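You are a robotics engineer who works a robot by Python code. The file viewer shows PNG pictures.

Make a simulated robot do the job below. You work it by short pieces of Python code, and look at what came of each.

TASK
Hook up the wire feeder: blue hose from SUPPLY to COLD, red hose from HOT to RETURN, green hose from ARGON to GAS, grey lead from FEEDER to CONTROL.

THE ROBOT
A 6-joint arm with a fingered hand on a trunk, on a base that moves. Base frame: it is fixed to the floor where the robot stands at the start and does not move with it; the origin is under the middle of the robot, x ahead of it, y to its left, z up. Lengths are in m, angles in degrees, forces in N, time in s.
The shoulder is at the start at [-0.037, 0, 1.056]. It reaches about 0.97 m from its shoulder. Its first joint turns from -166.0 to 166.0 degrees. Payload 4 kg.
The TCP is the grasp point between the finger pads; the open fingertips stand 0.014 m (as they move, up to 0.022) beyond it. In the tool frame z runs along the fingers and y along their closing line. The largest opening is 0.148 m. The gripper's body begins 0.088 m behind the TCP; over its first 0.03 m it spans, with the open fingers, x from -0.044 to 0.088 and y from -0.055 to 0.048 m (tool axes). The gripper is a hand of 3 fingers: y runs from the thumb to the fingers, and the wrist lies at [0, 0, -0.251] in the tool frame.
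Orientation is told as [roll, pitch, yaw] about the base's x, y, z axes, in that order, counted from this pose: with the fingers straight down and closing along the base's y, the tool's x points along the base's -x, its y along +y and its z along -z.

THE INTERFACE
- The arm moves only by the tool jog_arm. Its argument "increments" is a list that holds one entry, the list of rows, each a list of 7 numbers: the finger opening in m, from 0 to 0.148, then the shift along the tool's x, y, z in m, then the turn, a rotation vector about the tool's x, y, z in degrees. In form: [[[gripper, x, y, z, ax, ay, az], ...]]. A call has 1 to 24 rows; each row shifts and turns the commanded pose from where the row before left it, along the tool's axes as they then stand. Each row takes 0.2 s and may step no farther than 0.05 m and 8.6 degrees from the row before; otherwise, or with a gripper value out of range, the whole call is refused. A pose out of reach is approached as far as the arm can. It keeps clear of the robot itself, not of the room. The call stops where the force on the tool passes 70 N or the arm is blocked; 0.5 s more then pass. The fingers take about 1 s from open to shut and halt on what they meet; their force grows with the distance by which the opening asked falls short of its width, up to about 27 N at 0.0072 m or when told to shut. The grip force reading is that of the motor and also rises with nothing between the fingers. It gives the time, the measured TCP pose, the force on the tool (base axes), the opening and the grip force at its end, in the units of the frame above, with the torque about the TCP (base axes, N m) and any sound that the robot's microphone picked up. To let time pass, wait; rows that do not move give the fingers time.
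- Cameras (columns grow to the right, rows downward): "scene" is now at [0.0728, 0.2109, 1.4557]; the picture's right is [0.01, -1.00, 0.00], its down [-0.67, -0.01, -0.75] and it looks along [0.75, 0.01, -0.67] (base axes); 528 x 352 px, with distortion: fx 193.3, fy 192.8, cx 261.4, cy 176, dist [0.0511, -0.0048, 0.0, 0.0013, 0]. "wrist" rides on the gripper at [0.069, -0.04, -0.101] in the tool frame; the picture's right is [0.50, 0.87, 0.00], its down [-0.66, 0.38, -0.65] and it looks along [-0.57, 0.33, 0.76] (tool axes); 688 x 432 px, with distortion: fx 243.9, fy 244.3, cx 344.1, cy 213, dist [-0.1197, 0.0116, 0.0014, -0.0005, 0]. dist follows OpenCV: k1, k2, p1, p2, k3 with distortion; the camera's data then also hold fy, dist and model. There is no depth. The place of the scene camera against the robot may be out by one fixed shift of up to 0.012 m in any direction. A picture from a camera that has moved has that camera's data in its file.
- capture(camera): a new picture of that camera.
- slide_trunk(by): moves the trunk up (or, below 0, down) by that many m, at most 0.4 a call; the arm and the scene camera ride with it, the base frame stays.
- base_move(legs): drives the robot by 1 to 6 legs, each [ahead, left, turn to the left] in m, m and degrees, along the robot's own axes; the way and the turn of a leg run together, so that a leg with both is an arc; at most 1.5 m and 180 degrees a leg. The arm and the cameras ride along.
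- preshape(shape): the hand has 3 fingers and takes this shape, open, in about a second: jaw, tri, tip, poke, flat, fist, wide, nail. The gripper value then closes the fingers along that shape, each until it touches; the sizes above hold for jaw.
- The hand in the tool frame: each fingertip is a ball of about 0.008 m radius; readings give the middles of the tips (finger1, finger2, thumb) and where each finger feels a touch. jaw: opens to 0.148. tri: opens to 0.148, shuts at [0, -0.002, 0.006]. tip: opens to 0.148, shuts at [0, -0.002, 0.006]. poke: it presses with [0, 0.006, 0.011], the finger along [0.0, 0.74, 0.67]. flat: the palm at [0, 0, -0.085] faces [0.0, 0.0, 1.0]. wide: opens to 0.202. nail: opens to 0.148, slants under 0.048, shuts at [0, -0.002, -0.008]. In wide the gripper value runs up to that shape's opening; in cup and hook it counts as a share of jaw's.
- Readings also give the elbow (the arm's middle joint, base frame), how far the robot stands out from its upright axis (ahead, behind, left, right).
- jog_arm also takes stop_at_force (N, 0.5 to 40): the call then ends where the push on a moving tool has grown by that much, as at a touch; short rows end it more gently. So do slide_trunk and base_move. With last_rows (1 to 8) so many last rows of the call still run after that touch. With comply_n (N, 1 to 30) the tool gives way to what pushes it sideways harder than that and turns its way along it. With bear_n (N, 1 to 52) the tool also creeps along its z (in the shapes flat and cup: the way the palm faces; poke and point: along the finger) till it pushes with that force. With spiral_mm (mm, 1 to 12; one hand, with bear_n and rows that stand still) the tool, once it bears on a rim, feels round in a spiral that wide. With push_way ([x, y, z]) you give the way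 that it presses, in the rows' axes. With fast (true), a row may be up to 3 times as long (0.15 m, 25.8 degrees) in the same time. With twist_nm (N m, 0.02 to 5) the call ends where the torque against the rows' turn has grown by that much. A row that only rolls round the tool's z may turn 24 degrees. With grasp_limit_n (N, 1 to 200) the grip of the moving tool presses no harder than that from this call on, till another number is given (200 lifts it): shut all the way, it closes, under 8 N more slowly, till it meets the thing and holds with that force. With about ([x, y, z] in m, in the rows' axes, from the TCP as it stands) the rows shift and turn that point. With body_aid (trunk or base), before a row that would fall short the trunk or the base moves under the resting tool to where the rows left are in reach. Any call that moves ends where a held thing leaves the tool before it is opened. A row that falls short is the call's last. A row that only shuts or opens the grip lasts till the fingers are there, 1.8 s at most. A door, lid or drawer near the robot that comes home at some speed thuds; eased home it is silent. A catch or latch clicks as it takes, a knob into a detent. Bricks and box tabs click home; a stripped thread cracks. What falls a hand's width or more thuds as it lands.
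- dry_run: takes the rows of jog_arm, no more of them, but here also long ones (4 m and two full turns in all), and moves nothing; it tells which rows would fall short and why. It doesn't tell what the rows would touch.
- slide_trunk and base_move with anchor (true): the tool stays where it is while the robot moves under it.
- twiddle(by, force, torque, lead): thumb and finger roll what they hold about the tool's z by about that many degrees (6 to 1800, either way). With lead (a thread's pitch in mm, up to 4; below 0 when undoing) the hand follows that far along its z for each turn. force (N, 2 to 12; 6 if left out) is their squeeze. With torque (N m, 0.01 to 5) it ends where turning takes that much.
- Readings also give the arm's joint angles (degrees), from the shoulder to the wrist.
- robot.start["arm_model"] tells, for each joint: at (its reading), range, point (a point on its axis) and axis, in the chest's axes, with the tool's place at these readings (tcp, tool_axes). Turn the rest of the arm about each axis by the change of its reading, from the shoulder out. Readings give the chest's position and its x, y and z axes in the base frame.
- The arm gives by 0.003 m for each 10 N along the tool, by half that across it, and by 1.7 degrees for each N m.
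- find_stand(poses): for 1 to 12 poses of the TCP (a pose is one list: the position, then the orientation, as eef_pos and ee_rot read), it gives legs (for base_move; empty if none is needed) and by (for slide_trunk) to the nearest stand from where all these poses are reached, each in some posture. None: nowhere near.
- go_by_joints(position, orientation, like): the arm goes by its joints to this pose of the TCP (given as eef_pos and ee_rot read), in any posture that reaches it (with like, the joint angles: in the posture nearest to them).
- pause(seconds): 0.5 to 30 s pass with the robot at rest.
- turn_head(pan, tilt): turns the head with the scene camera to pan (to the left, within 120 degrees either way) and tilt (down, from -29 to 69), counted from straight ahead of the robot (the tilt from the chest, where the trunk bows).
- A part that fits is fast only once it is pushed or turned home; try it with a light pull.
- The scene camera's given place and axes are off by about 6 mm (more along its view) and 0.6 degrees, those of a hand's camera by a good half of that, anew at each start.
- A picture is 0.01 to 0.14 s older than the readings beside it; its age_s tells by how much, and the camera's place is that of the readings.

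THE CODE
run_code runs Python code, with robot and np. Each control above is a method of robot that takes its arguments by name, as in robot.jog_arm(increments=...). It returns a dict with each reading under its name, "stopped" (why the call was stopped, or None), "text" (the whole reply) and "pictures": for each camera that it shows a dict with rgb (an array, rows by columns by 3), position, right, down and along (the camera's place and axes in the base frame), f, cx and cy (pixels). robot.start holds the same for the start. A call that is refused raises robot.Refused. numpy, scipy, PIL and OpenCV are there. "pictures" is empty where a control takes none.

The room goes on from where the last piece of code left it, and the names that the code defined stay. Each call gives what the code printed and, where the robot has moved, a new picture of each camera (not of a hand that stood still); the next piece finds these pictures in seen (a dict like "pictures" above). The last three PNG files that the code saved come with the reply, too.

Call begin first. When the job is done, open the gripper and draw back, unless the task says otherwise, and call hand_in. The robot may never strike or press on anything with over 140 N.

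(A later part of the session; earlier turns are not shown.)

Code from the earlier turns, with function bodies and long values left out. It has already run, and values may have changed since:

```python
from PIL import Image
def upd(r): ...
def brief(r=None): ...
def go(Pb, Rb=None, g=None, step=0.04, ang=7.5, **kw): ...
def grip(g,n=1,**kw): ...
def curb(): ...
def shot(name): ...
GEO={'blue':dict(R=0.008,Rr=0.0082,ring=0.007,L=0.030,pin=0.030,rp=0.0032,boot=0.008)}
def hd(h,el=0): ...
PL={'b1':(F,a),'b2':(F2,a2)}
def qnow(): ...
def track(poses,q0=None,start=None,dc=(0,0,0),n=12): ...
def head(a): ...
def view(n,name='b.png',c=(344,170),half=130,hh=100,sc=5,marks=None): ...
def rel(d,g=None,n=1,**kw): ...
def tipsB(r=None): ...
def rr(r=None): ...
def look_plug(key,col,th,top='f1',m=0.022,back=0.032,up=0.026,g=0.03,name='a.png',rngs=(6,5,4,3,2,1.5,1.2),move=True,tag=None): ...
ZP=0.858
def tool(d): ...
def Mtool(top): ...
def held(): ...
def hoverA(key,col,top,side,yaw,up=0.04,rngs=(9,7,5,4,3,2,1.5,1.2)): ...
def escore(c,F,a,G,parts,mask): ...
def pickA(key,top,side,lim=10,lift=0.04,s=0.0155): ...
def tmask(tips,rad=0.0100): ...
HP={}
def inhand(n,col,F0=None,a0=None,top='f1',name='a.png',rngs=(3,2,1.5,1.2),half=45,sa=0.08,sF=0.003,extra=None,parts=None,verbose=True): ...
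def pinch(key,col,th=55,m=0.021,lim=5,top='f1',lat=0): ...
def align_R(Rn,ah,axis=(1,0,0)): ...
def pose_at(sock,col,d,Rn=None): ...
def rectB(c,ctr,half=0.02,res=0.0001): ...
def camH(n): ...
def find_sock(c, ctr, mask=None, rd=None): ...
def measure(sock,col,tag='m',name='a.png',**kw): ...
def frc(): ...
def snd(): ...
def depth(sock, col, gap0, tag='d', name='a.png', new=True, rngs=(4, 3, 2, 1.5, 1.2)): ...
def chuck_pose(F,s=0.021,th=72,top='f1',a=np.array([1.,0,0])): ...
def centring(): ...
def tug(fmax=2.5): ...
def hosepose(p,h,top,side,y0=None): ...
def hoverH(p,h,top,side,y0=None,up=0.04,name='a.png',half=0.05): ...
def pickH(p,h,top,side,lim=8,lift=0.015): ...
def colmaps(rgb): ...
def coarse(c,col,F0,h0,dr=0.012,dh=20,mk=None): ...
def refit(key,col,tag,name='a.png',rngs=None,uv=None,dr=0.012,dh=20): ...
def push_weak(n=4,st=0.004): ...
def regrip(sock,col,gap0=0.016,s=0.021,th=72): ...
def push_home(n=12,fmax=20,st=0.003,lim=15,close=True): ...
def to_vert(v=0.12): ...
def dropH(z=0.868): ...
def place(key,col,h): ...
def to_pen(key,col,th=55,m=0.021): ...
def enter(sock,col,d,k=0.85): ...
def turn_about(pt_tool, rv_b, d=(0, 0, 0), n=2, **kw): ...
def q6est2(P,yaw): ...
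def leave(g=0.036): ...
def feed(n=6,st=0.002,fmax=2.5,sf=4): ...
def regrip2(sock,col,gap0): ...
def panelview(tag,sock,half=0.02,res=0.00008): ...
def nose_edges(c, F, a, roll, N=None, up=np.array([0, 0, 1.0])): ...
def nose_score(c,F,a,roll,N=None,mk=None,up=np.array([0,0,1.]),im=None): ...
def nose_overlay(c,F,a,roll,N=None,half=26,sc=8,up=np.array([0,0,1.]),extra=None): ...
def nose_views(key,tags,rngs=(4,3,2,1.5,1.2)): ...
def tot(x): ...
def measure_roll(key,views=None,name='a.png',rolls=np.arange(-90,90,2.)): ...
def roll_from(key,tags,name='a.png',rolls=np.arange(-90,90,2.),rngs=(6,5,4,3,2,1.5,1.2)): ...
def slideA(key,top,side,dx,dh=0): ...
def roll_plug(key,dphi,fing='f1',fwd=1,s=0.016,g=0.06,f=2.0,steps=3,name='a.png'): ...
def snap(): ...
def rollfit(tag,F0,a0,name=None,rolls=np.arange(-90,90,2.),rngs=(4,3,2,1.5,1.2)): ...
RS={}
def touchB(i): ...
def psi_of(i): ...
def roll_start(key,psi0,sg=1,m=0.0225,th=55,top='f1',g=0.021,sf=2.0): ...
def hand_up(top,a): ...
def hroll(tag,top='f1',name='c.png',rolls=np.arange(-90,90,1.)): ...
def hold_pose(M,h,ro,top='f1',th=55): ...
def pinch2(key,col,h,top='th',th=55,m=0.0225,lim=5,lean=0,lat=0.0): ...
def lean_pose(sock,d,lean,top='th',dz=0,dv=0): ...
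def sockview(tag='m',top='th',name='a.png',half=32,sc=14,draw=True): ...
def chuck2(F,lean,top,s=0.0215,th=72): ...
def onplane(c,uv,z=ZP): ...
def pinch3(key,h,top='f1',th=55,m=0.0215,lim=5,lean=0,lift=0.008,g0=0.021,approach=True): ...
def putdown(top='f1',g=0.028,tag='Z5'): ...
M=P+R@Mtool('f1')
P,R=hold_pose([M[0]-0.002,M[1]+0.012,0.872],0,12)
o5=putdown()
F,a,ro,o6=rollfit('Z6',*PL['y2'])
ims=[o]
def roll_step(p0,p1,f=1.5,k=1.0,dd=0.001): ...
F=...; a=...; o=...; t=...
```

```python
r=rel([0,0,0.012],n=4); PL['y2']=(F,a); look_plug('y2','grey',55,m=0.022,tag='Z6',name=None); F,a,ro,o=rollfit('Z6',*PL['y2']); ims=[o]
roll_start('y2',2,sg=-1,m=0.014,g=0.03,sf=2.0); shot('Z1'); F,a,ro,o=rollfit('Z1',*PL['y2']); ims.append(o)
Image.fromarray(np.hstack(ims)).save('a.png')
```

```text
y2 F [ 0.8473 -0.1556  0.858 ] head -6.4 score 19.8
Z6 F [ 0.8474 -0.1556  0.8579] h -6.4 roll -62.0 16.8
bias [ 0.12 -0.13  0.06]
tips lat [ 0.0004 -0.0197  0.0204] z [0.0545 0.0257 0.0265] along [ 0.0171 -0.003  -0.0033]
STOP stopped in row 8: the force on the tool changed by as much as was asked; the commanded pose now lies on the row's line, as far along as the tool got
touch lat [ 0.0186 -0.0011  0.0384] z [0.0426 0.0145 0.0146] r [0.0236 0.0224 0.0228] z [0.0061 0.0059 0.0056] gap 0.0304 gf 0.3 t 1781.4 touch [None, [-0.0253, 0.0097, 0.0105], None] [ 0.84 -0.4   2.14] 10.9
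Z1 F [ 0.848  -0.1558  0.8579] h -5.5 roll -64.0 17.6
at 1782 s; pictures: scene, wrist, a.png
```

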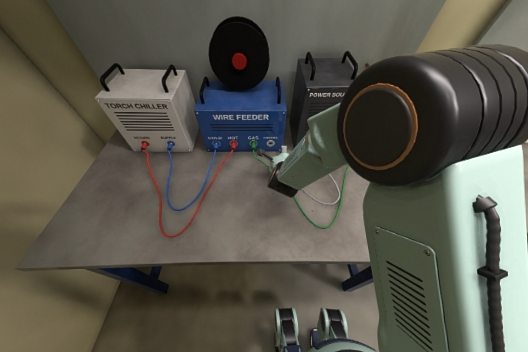

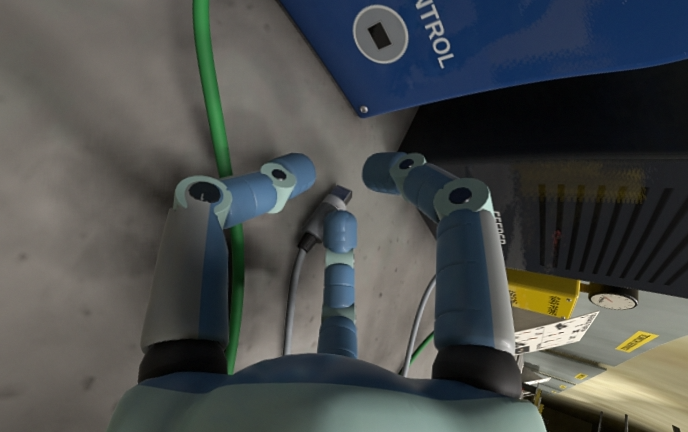

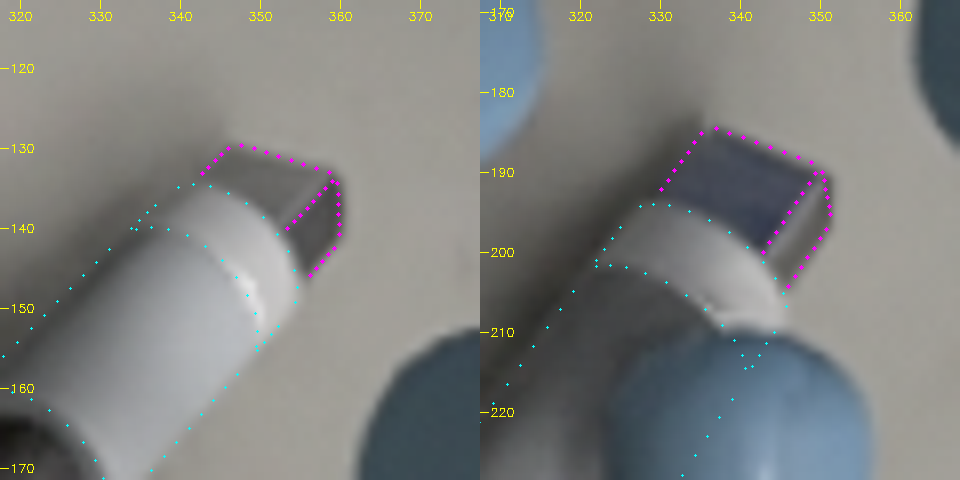

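```python
ims=[]
for k,(p0,p1) in enumerate(((0,-9),(-9,-16))):
    roll_step(p0,p1,f=2.5); t='Z%d'%(k+2); shot(t); F,a,ro,o=rollfit(t,F-RS['l']*0.0024,a); ims.append(o)
r=rel([0,0,0.003],n=4); r=rel([0,0,0.012],n=4); PL['y2']=(F,a); look_plug('y2','grey',55,m=0.022,tag='Z6',name=None); F,a,ro,o=rollfit('Z6',*PL['y2']); ims.append(o)
Image.fromarray(np.hstack(ims)).save('a.png')
```

```text
lat [ 0.0158 -0.0047  0.0356] z [0.0466 0.0176 0.0185] psi [None, -10.0, None] [ 0.6 -0.8  3.3]
Z2 F [ 0.8474 -0.1575  0.8579] h -4.5 roll -42.0 16.8
lat [ 0.0097 -0.0107  0.0296] z [0.0447 0.0156 0.0166] psi [None, -23.8, None] [-0.3 -0.5  2.4]
Z3 F [ 0.8477 -0.1601  0.858 ] h -6.4 roll -36.0 19.9
y2 F [ 0.8469 -0.1556  0.858 ] head -4.2 score 20.1
Z6 F [ 0.847  -0.1557  0.8579] h -4.2 roll -64.0 18.3
at 1789 s; pictures: scene, wrist, a.png
```

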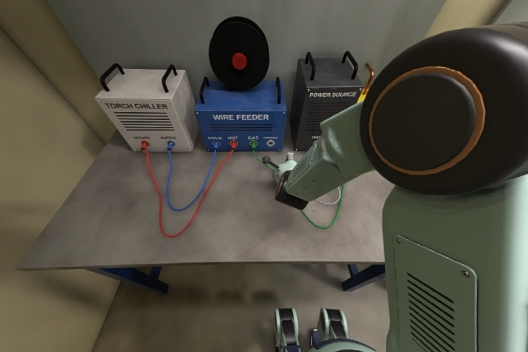

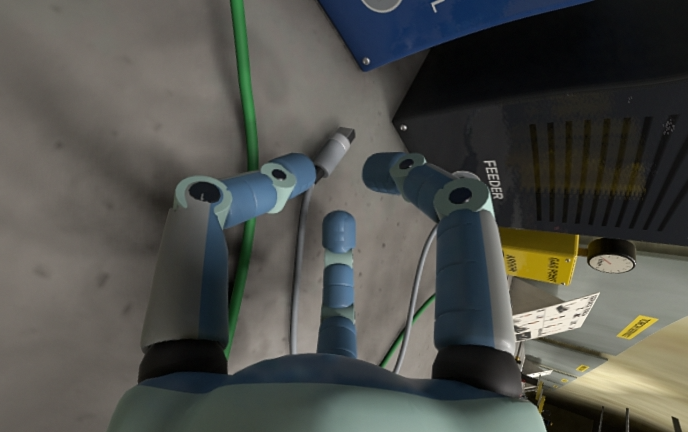

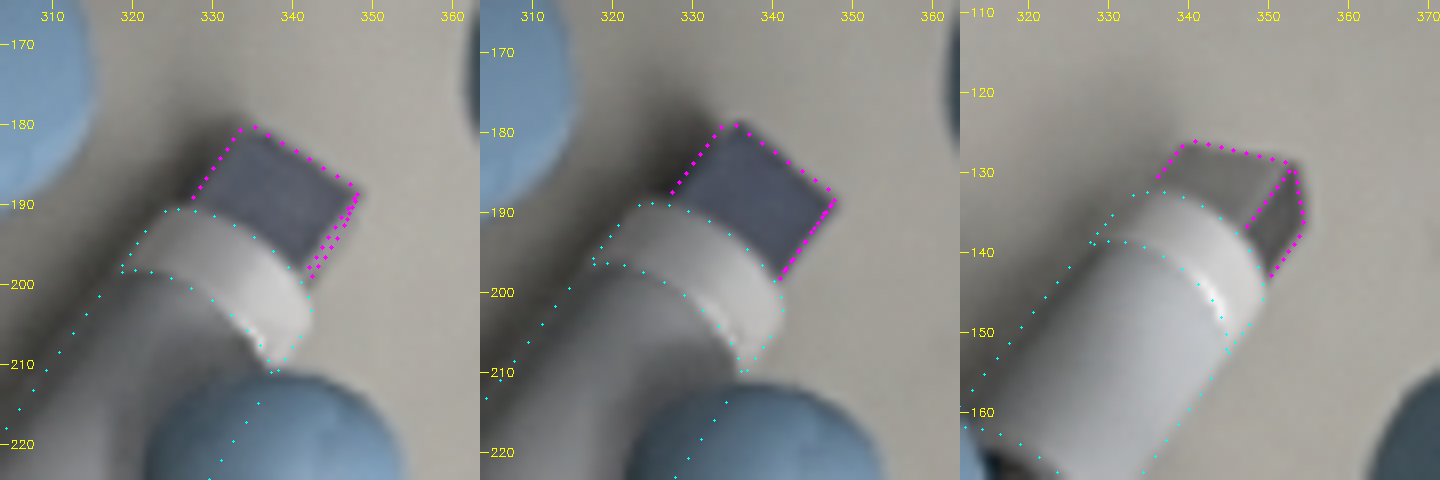

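```python
PL['y2']=(F,a); print(pinch2('y2','grey',head(a),top='f1',m=0.0215))
```

```text
side mid off [-0.     -0.0007  0.0237] [-17.1  24.9 122.4  32.6 -35.6  42.1]
STOP stopped in row 8: the force on the tool changed by as much as was asked; the commanded pose now lies on the row's line, as far along as the tool got
[[ 0.8402 -0.1546  0.8814]
 [ 0.8232 -0.1695  0.8587]
 [ 0.8263 -0.1386  0.8592]]
r [0.0181 0.0185 0.0175] z [0.006  0.006  0.0064] gap 0.0200 gf 0.1 t 1793.8 touch [None, [-0.0215, 0.0075, 0.0105], [-0.0048, -0.0196, 0.0135]]
r [0.0102 0.0155 0.0154] z [0.0037 0.0047 0.0054] gap 0.0166 gf 4.9 t 1795.9 touch [None, [-0.0096, 0.0042, 0.0049], [-0.0043, -0.0139, 0.0097]]
 inhand theta 54.8 yaw -3.6 m 0.0215 lat -0.0012 M above axis 0.0014 tip [0.0104 0.0051 0.034 ] n 25 score 20.8
 in-hand roll -57.0 score 10.0 lean 0.3 world roll -56.7
r [0.0094 0.015  0.0161] z [0.0041 0.0062 0.0047] gap 0.0151 gf 3.6 t 1797.8 touch [[0.0016, 0.0025, 0.0079], [-0.0104, 0.0033, 0.0056], [-0.0032, -0.0098, 0.0068]]
 inhand theta 57.7 yaw -6.3 m 0.0216 lat -0.002 M above axis 0.0021 tip [0.0099 0.0022 0.0347] n 21 score 17.3
 in-hand roll -52.0 score 7.6 lean 0.5 world roll -51.5
True
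at 1798 s; pictures: scene, wrist, b.png, a.png, c.png
```

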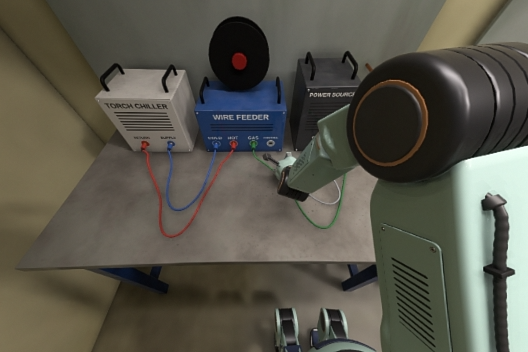

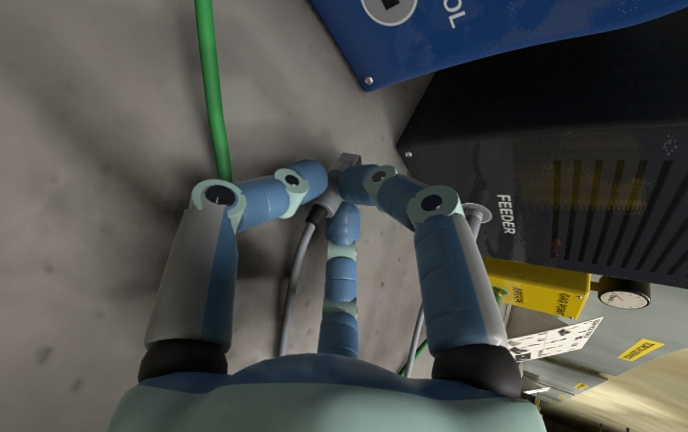

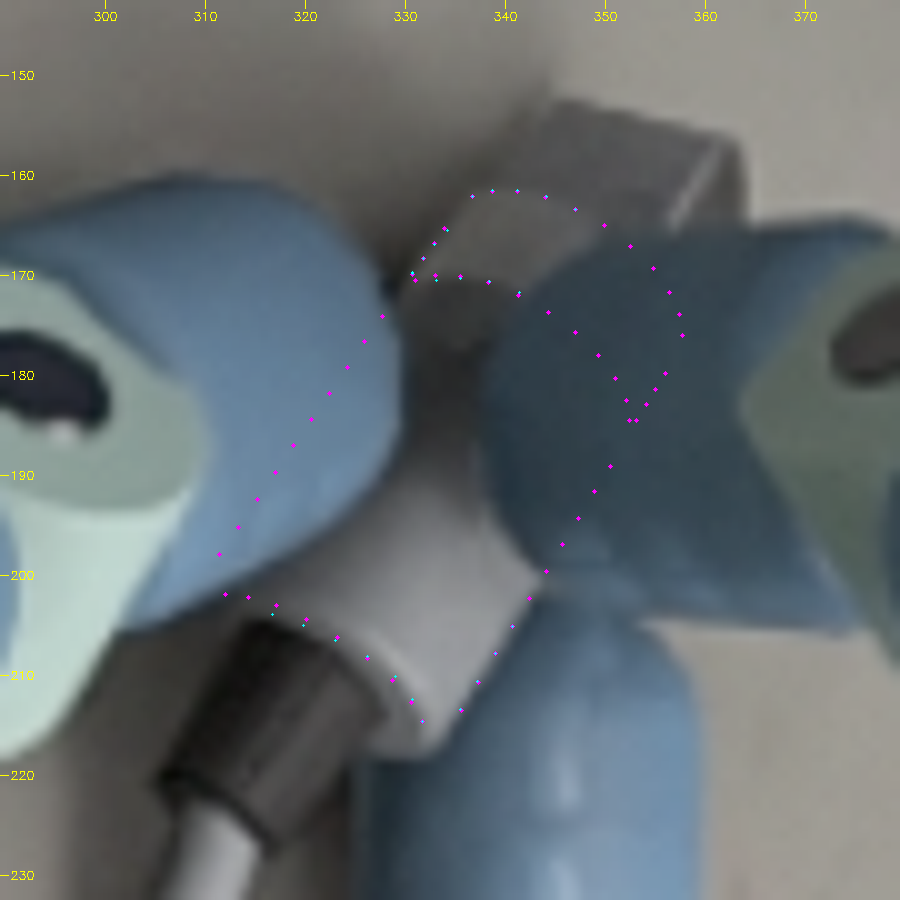

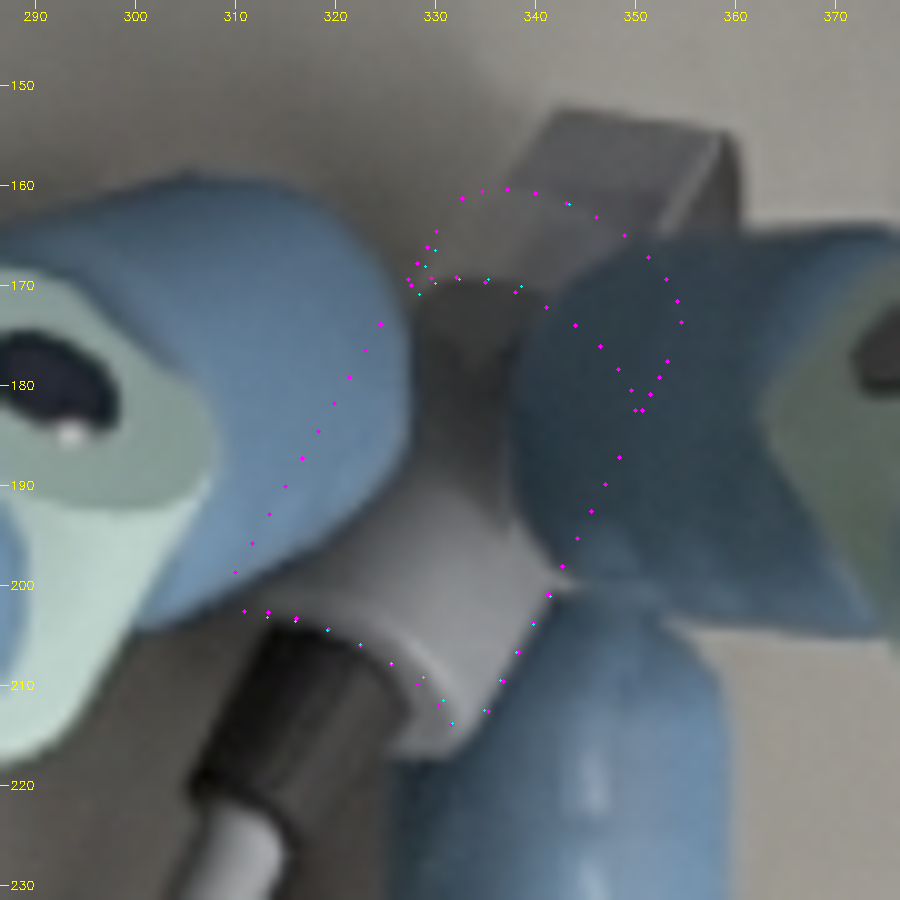

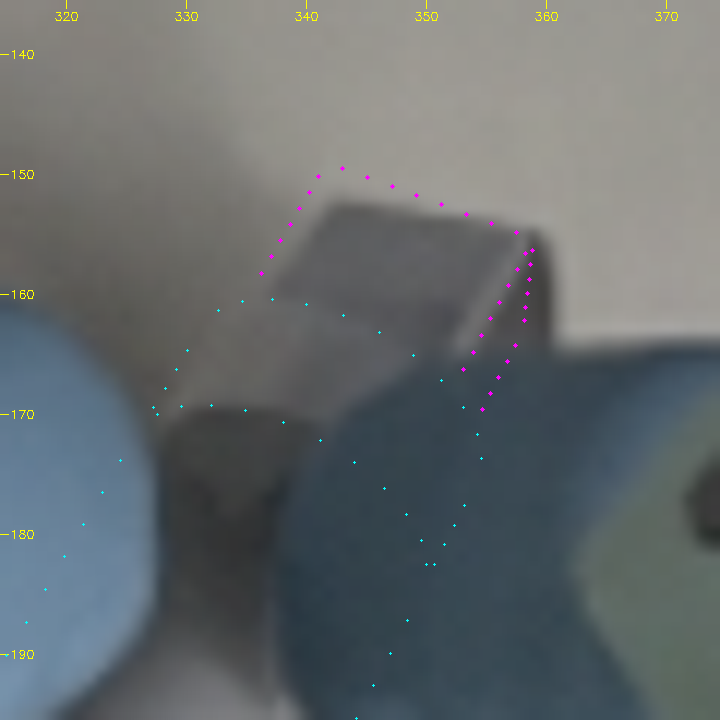

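```python
inhand('p1','grey',F0=HP['F'],a0=HP['a'],name=None)
P1,R1=hold_pose([0.828,-0.14,0.893],0,8); P2,R2=hold_pose([0.835,-0.112,0.91],0,38); P3,R3=lean_pose('CONTROL',0.030,64,top='f1',dz=0.008)
track([(P1,R1),(P2,R2),(P3,R3),lean_pose('CONTROL',-0.01,64,top='f1')])
r=go(P1,R1,step=0.008,ang=3); print(rr())
r=go(P2,R2,step=0.008,ang=3); print(rr())
r=go(P3,R3,step=0.008,ang=3,stop_at_force=4); print(rr(),frc())
d,aw=measure('CONTROL','grey',top='f1',name='b.png'); hroll('m','f1',name=None,rolls=np.arange(-80,-45,1.)); sockview(top='f1')
```

```text
inhand theta 58.5 yaw -6.8 m 0.0215 lat -0.0023 M above axis 0.002 tip [0.0097 0.0016 0.0347] n 24 score 17.3
q [-14.  23. 123.  14. -33.  60.] margin [147.  91.  24. 134.  78. 112.] min|q5| 33 err 0.0 elbow [ 0.46 -0.21  1.35] wrist [ 0.62 -0.16  1.05]
q [ -8.  25. 124. -21. -42. 111.] margin [150.  93.  23. 143.  73.  61.] min|q5| 33 err 0.0 elbow [ 0.47 -0.23  1.34] wrist [ 0.63 -0.21  1.03]
q [ -7.  31. 121. -24. -55. 137.] margin [157.  87.  24. 140.  60.  35.] min|q5| 43 err 0.0 elbow [ 0.5  -0.23  1.31] wrist [ 0.64 -0.21  0.99]
q [ -6.  35. 113. -26. -51. 139.] margin [157.  83.  27. 138.  61.  33.] min|q5| 51 err 0.0 elbow [ 0.52 -0.23  1.29] wrist [ 0.68 -0.21  0.98]
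r [0.0094 0.015  0.0161] z [0.0041 0.0062 0.0047] gap 0.0151 gf 3.6 t 1799.1 touch [[0.0024, 0.0023, 0.008], [-0.0099, 0.004, 0.0063], [-0.003, -0.0104, 0.0062]]
r [0.009  0.0151 0.0162] z [0.0037 0.0056 0.0056] gap 0.0140 gf 2.8 t 1801.6 touch [None, [-0.0097, 0.0037, 0.0061], [-0.003, -0.0116, 0.0059]]
r [0.009  0.0164 0.0153] z [0.0037 0.0061 0.0055] gap 0.0142 gf 3.1 t 1804.1 touch [None, [-0.0102, 0.0043, 0.0059], [-0.0032, -0.0097, 0.0051]] [-0.2  0.1 -0.1]
 inhand theta 53.9 yaw -4.7 m 0.0226 lat -0.002 M above axis 0.0003 tip [0.0117 0.0046 0.0336] n 28 score 23.4
 hole [ 0.9159 -0.0934  0.9013] rd 0.01428 n 46 | hole-tip [ 0.0301  0.0026 -0.0067] axis yaw -5.0 el 0.3 F [-0.1  0.1  0.2] gf 3.2
 in-hand roll -63.0 score 10.6 lean 64.1 world roll 1.1
at 1805 s; pictures: scene, wrist, b.png, a.png
```

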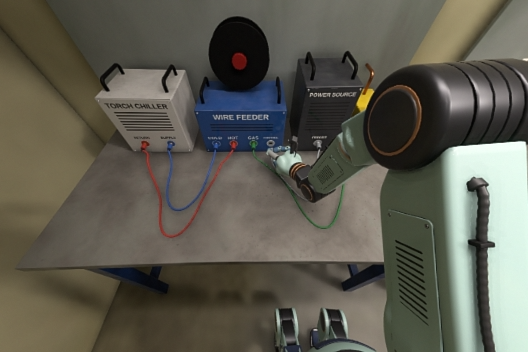

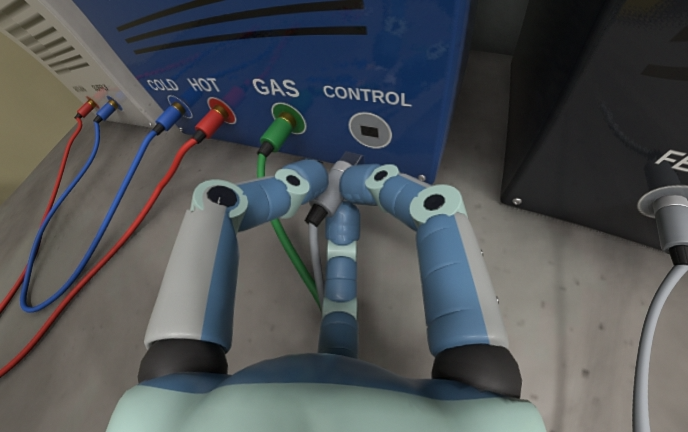

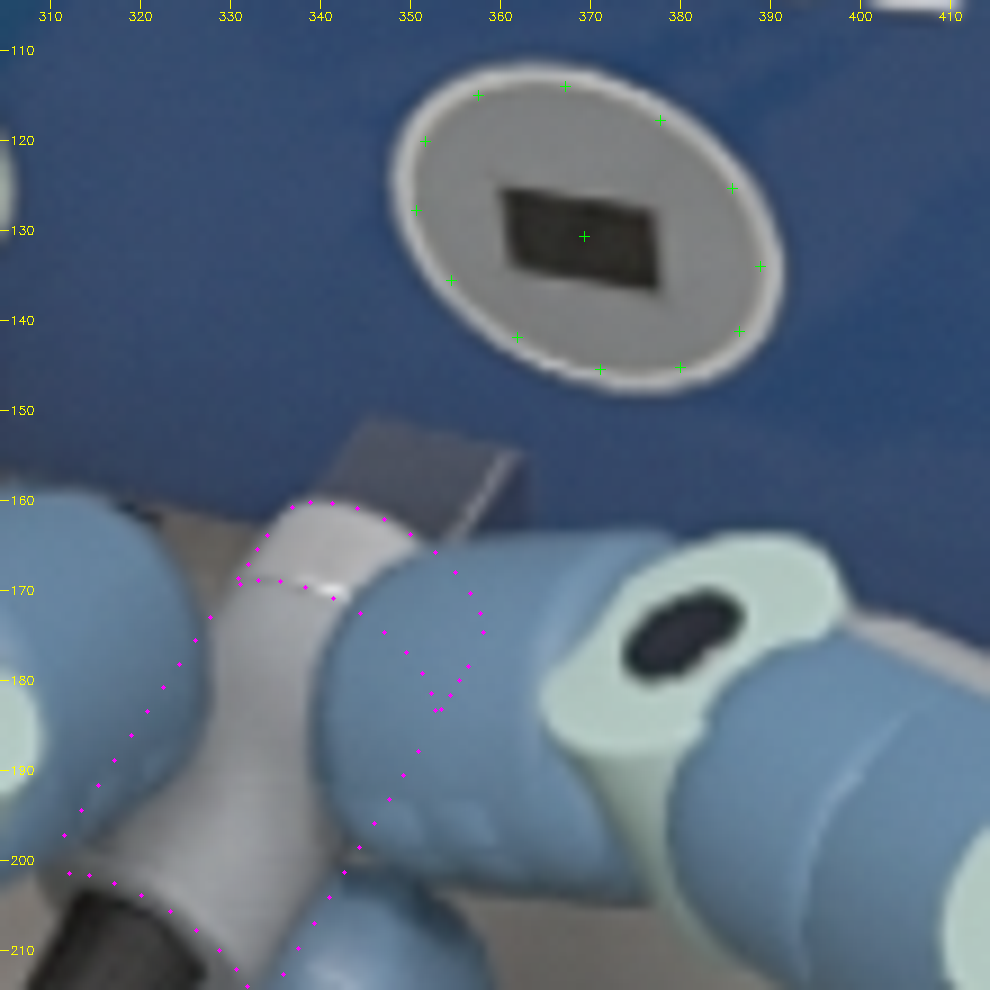

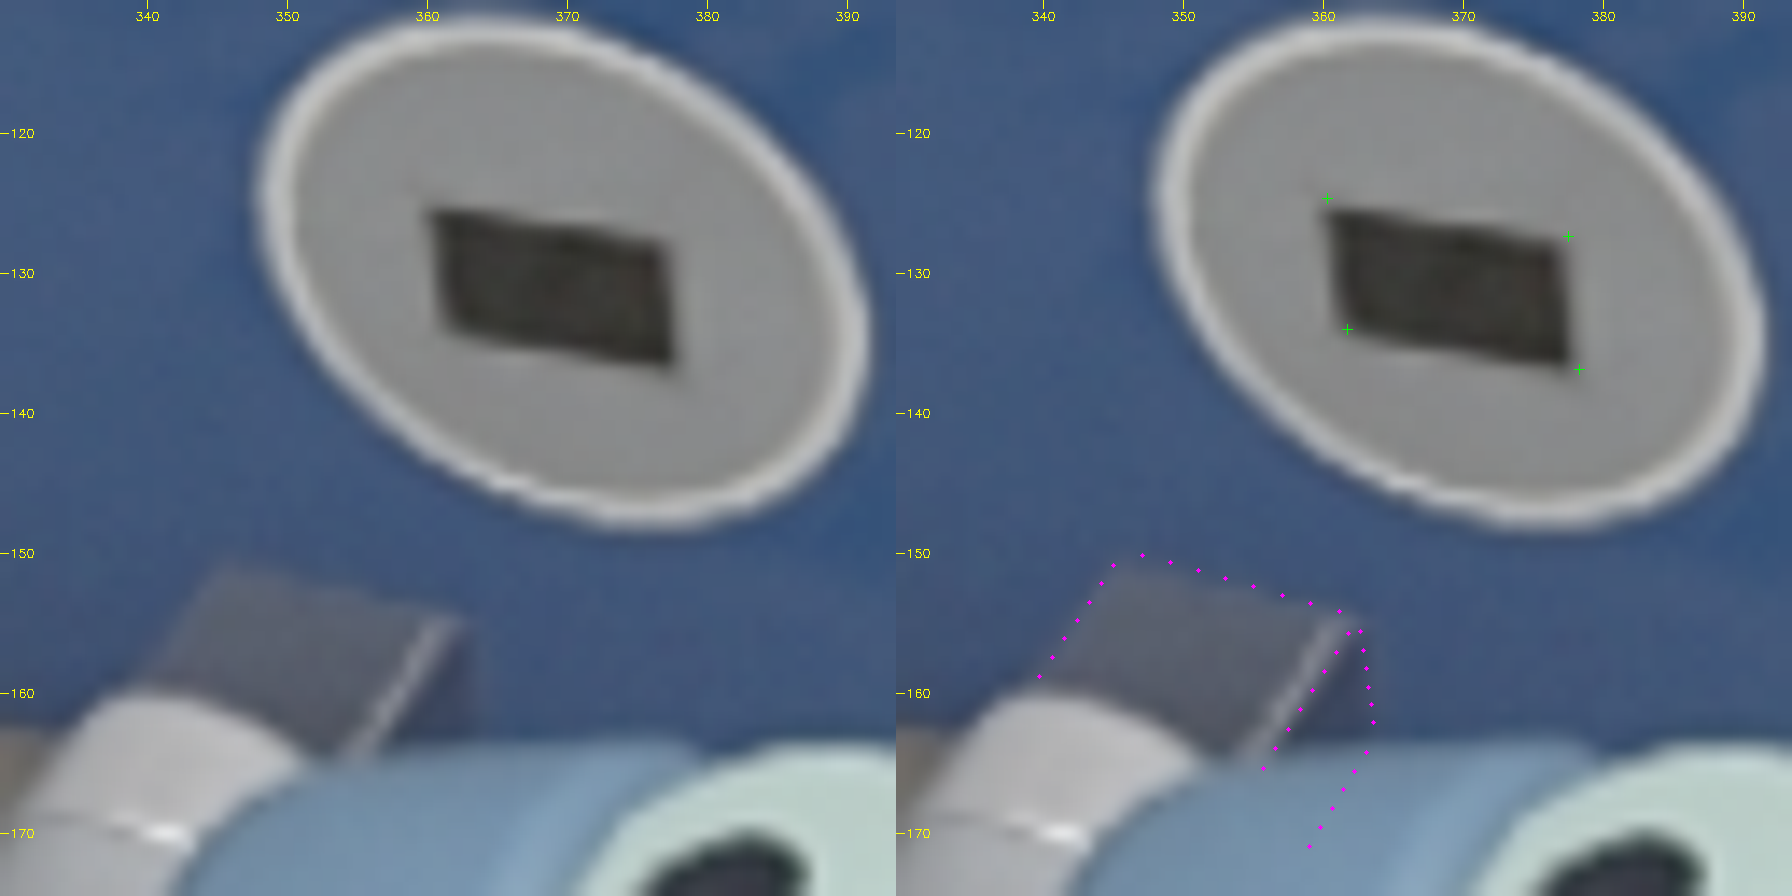

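```python
tipT=HP['F']+GEO['grey']['pin']*HP['a']
r=turn_about(tipT,[1.5,0,5],d=[d[0]-0.010,d[1],d[2]],n=6,stop_at_force=3); print(frc(),rr())
d,aw=measure('CONTROL','grey',top='f1',name=None); hroll('m','f1',name=None,rolls=np.arange(-80,-45,1.)); sockview(top='f1')
```

```text
[-0.1 -0.9  0.6] r [0.009  0.0164 0.0153] z [0.0037 0.0061 0.0055] gap 0.0142 gf 2.5 t 1806.3 touch [None, [-0.0102, 0.0026, 0.0058], [-0.0032, -0.0099, 0.0057]]
 inhand theta 53.4 yaw -4.3 m 0.0228 lat -0.0018 M above axis 0.0008 tip [0.0116 0.0048 0.0339] n 28 score 25.5
 hole [ 0.9159 -0.0932  0.9005] rd 0.0144 n 38 | hole-tip [ 0.01    0.0005 -0.0005] axis yaw -0.5 el 0.1 F [ 0.2 -0.1 -0.5] gf 2.6
 in-hand roll -63.0 score 11.6 lean 65.3 world roll 2.3
at 1807 s; pictures: scene, wrist, a.png
```

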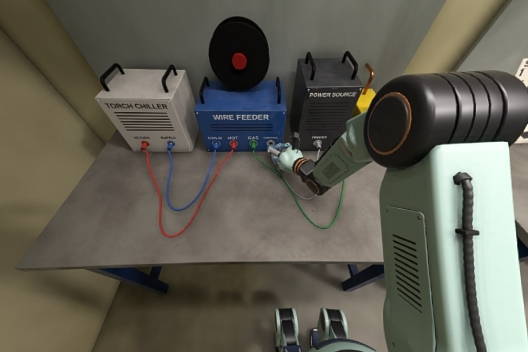

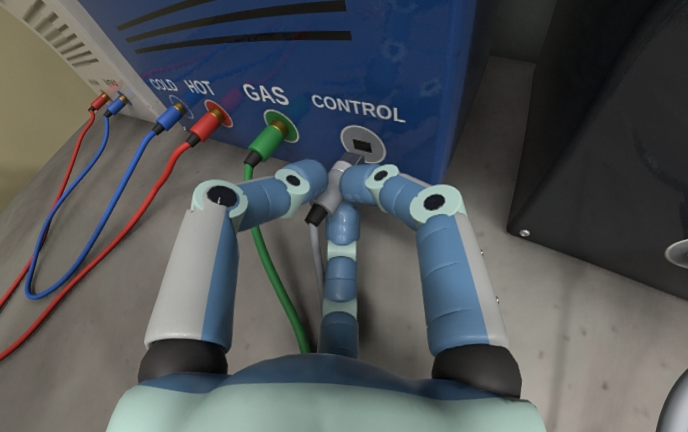

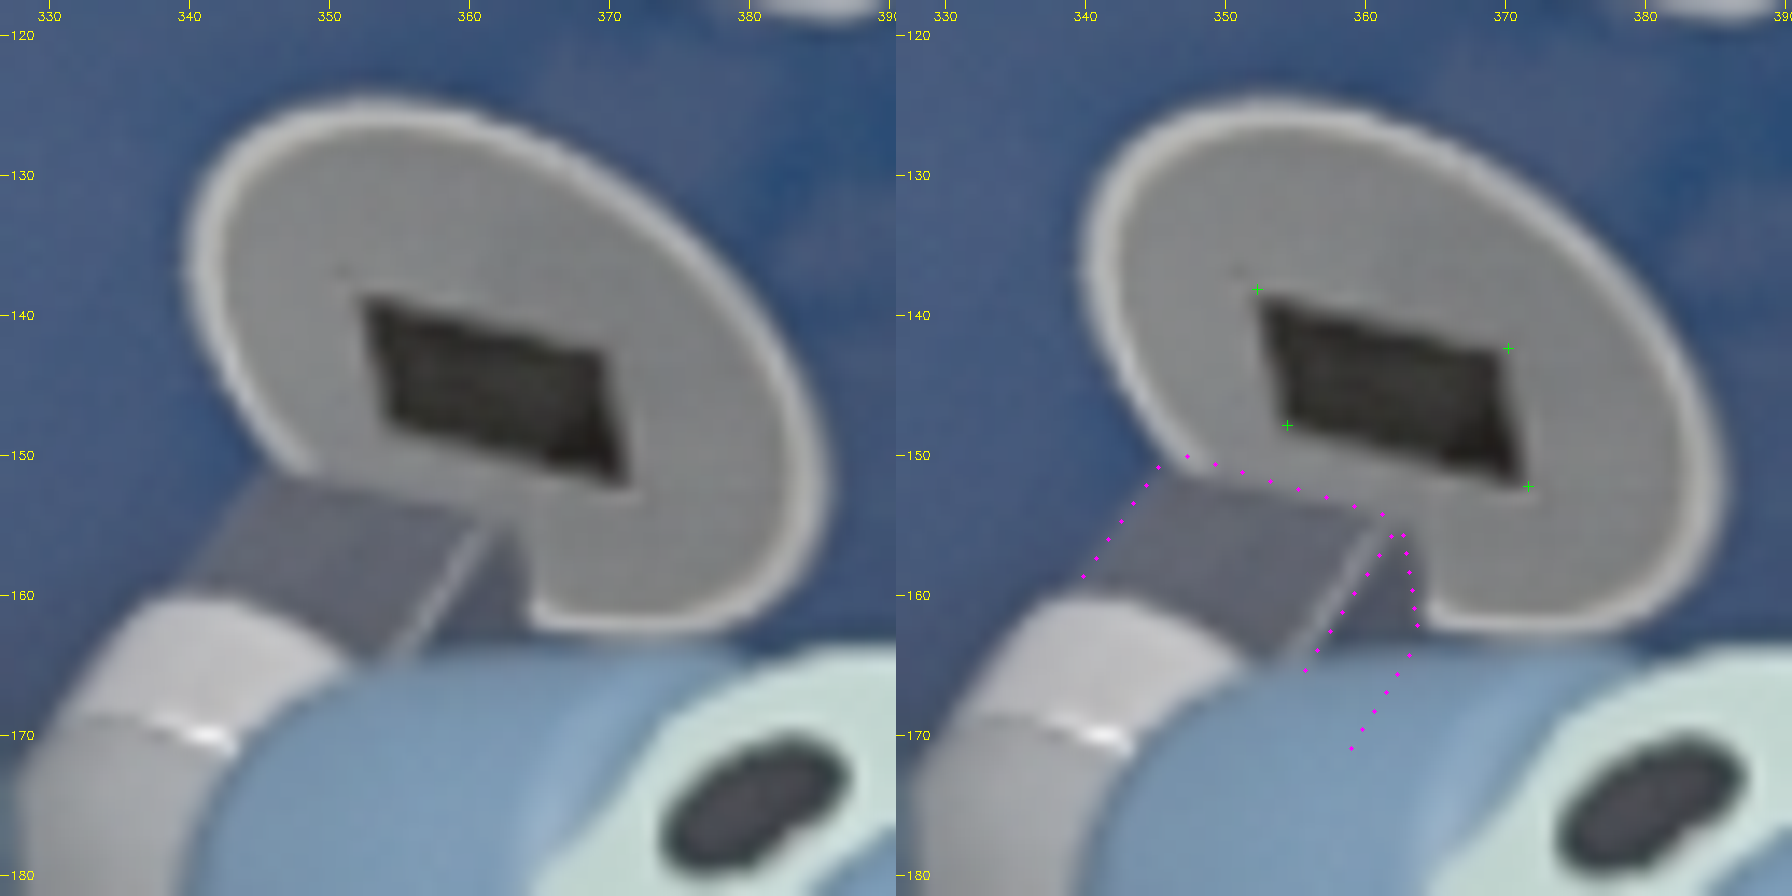

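```python
r=rel([d[0]-0.0035,0.8*d[1],0.8*d[2]],n=4,stop_at_force=3); print(frc())
d,aw=measure('CONTROL','grey',top='f1',name=None); HP['roll']=-65; sockview(top='f1')
```

```text
[ 0.3  0.1 -0.3]
 inhand theta 53.2 yaw -4.4 m 0.0228 lat -0.0018 M above axis 0.0009 tip [0.0116 0.0048 0.034 ] n 28 score 24.6
 hole [ 0.9159 -0.0936  0.9014] rd 0.01436 n 31 | hole-tip [0.0027 0.0002 0.0011] axis yaw -0.7 el 0.2 F [-0.5  0.1 -0.2] gf 2.5
at 1809 s; pictures: scene, wrist, a.png
```

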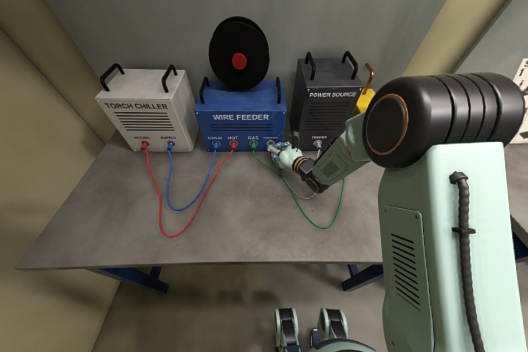

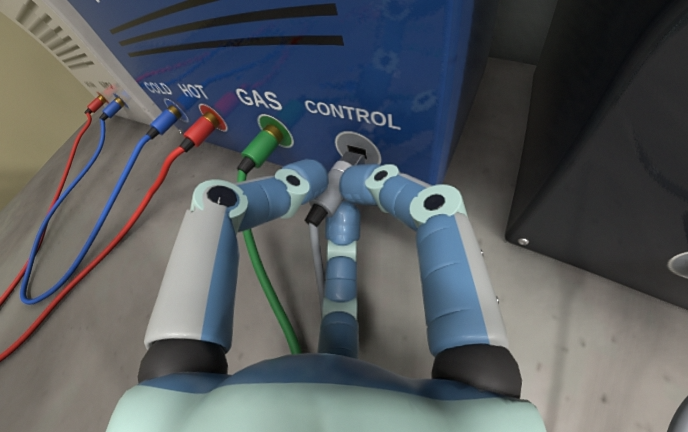

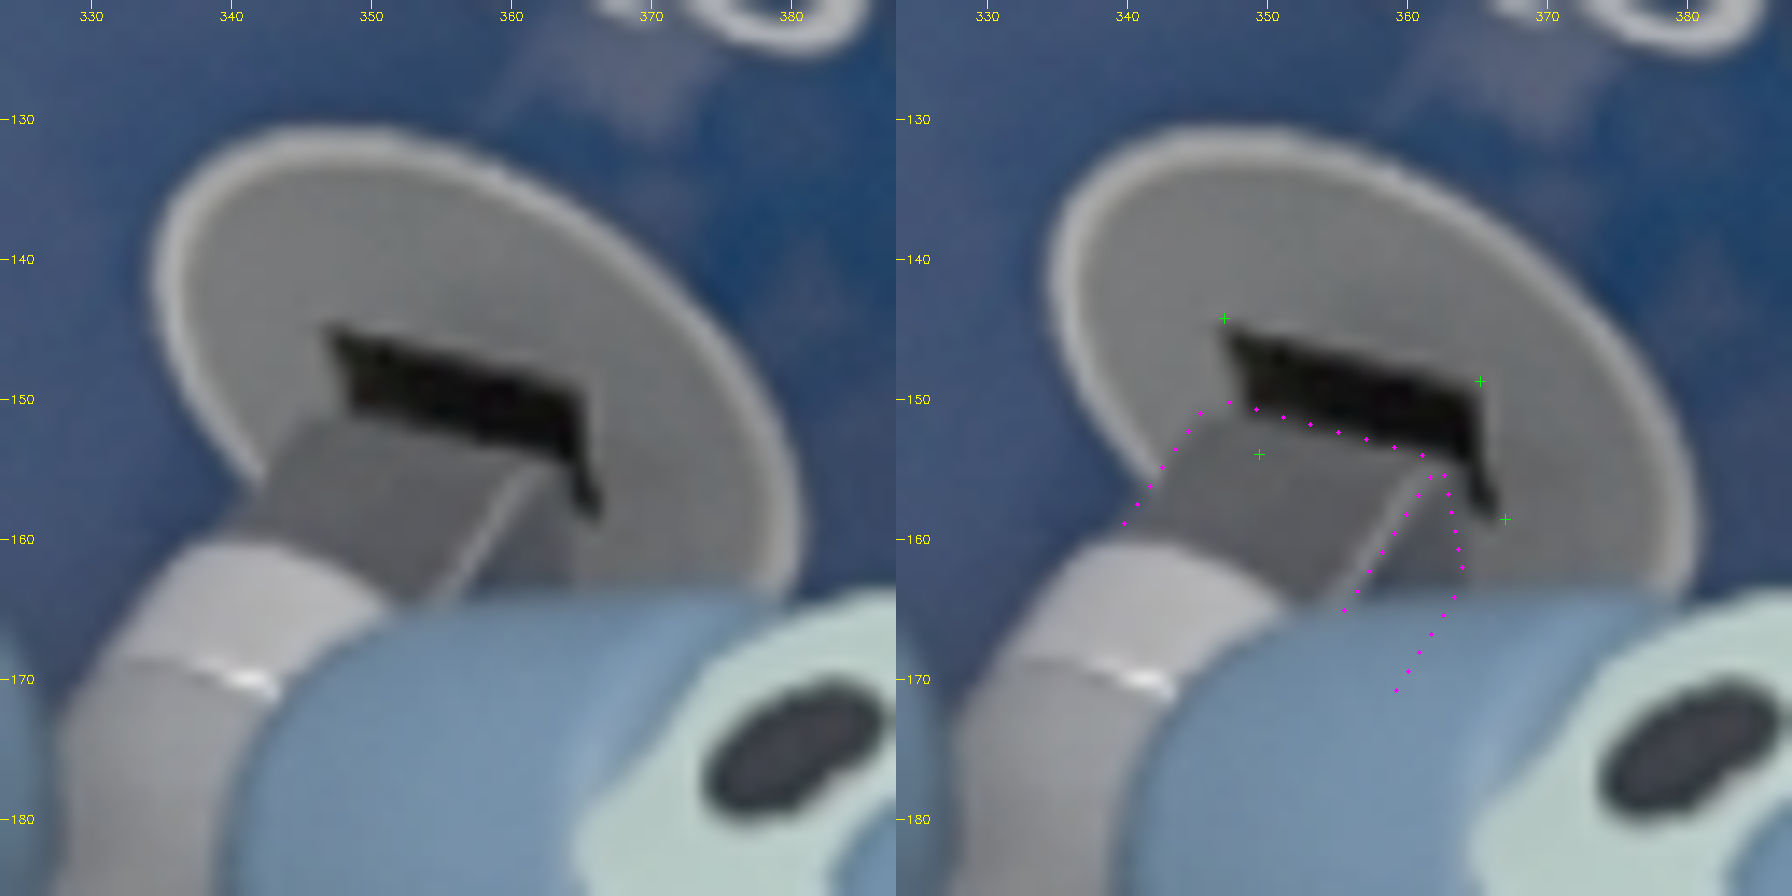

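```python
u0=curb()[0][0]; r=rel([0.001,0,0.0007],n=2,stop_at_force=3); print(curb()[0],frc())
feed(n=4,st=0.0015,fmax=2.0,sf=3)
d,aw=measure('CONTROL','grey',top='f1',name=None); sockview(top='f1'); print(rr())
```

```text
[ 0.8791 -0.1032  0.9046] [ 0.4 -0.5 -0.8]
0.0031 [ 0.8817 -0.1035  0.9065] [ 0.1 -0.  -0.2] 3.3 [] []
0.0035 [ 0.8821 -0.1018  0.9053] [-0.4 -0.1  0. ] 3.2 [] []
0.0039 [ 0.8825 -0.1015  0.9053] [-0.9 -0.2 -0.1] 2.9 [] []
0.0062 [ 0.8848 -0.102   0.906 ] [-3.2 -0.2 -0. ] 5.1 [] []
 inhand theta 51.8 yaw -5.6 m 0.0212 lat -0.0021 M above axis 0.0017 tip [0.0119 0.0043 0.0328] n 28 score 26.4
 hole [ 0.9159 -0.0935  0.9003] rd 0.01417 n 28 | hole-tip [-0.0022  0.0003 -0.0008] axis yaw -1.5 el 1.8 F [-2.5 -0.3  0.3] gf 4.6
r [0.0081 0.0161 0.0146] z [0.0033 0.0058 0.006 ] gap 0.0141 gf 4.6 t 1814.3 touch [[0.0045, 0.003, 0.0104], [-0.0097, 0.0044, 0.0064], [-0.0033, -0.0096, 0.0062]]
at 1814 s; pictures: scene, wrist, a.png
```

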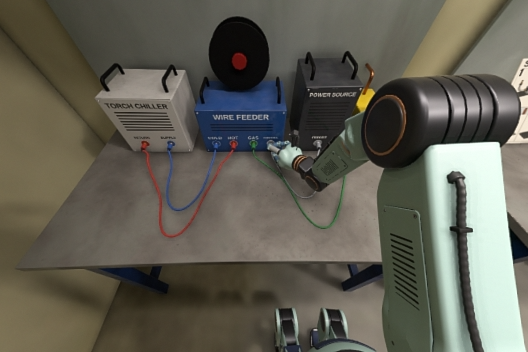

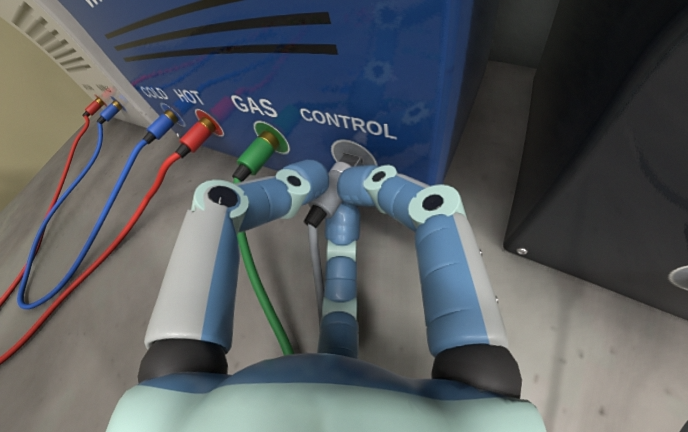

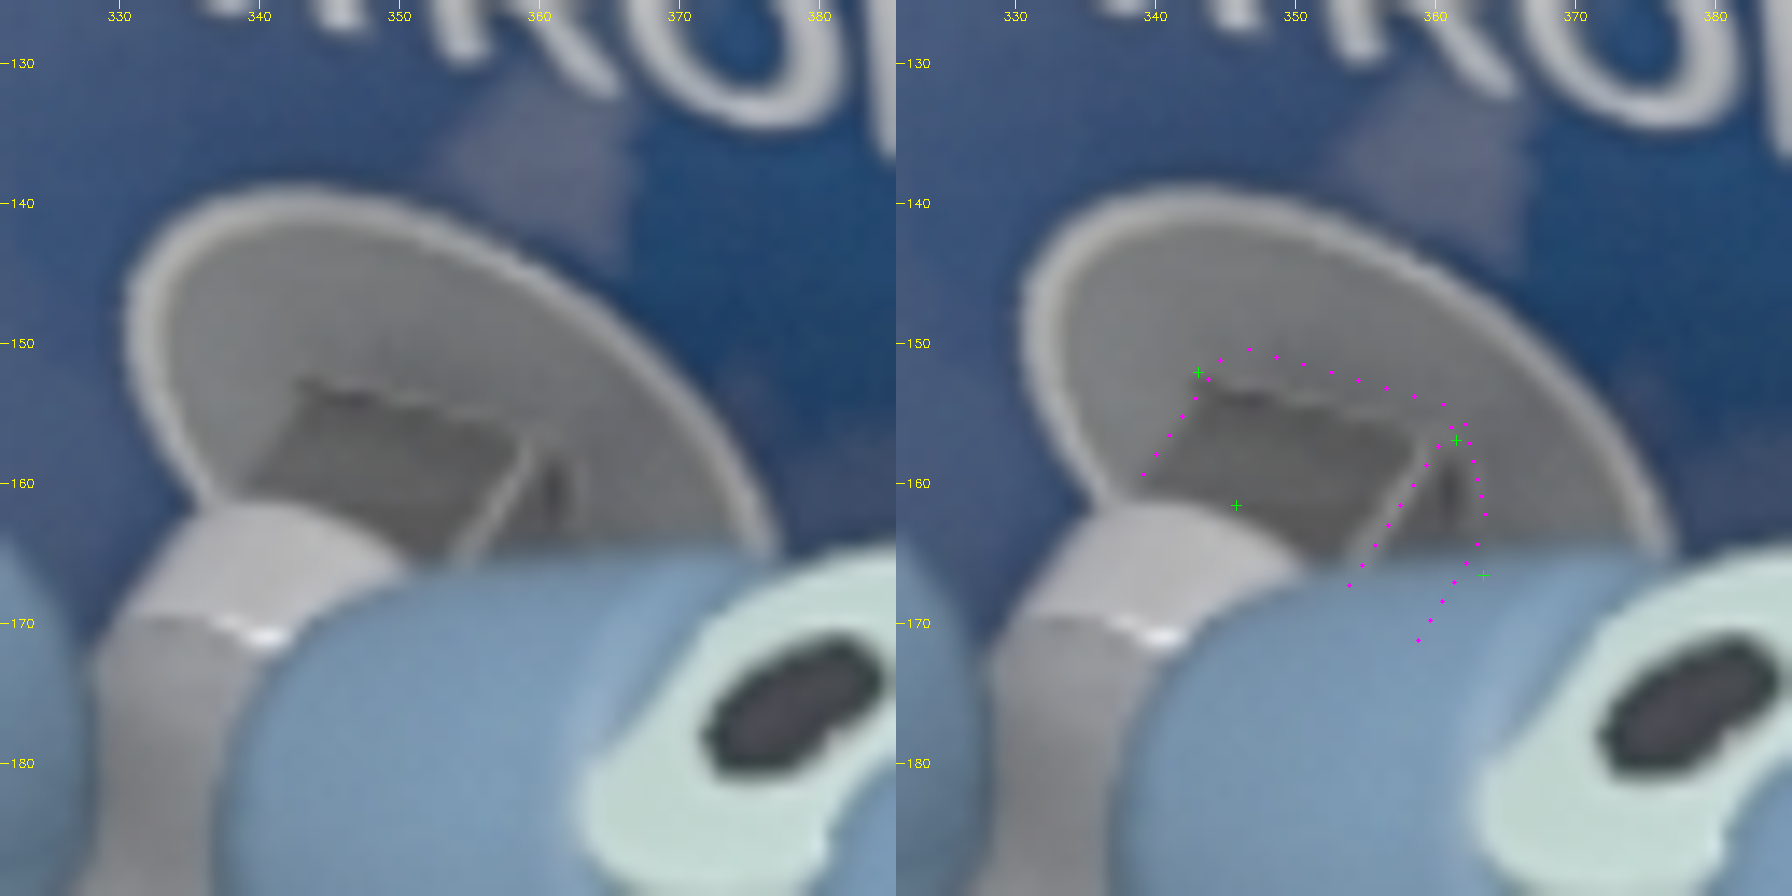

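```python
r=grip(0.0085,3,grasp_limit_n=9); r=upd(robot.pause(seconds=0.5)); print(frc(),curb()[0],rr())
feed(n=4,st=0.0015,fmax=6.5,sf=6)
d,aw=measure('CONTROL','grey',top='f1',name=None); sockview(top='f1'); print(rr())
```

```text
[-0.8 -0.8  0.3] [ 0.8864 -0.1029  0.9056] r [0.004  0.0136 0.013 ] z [0.0002 0.0043 0.0049] gap 0.0119 gf 6.2 t 1815.5 touch [[0.0007, 0.0023, 0.0091], [-0.0088, 0.0038, 0.0105], [-0.0042, -0.0094, 0.0071]]
0.009 [ 0.8876 -0.102   0.904 ] [ 0.   0.3 -0.1] 0.0 [] []
STOP stopped in row 1: the held thing left the tool; the commanded pose is now the measured one
0.0089 [ 0.8875 -0.102   0.9038] [-0.2  0.  -0.5] 0.1 [] []
0.0092 [ 0.8878 -0.1019  0.9064] [-0.1 -0.  -0.1] 0.0 [] []
0.0103 [ 0.8889 -0.1015  0.9051] [-0.3  0.1  0.2] 0.1 [] []
 inhand theta 50.0 yaw -10.4 m 0.021 lat -0.004 M above axis 0.0034 tip [0.0141 0.0009 0.033 ] n 19 score 12.7
 hole [ 0.9159 -0.093   0.9009] rd 0.01443 n 11 | hole-tip [-0.0079 -0.0015 -0.0041] axis yaw -1.1 el 6.9 F [ 0.1 -0.4  0. ] gf 0.2
r [0.0124 0.0115 0.0115] z [0.0055 0.0062 0.006 ] gap 0.0078 gf 0.2 t 1821.2 touch None
at 1821 s; pictures: scene, wrist, a.png
```

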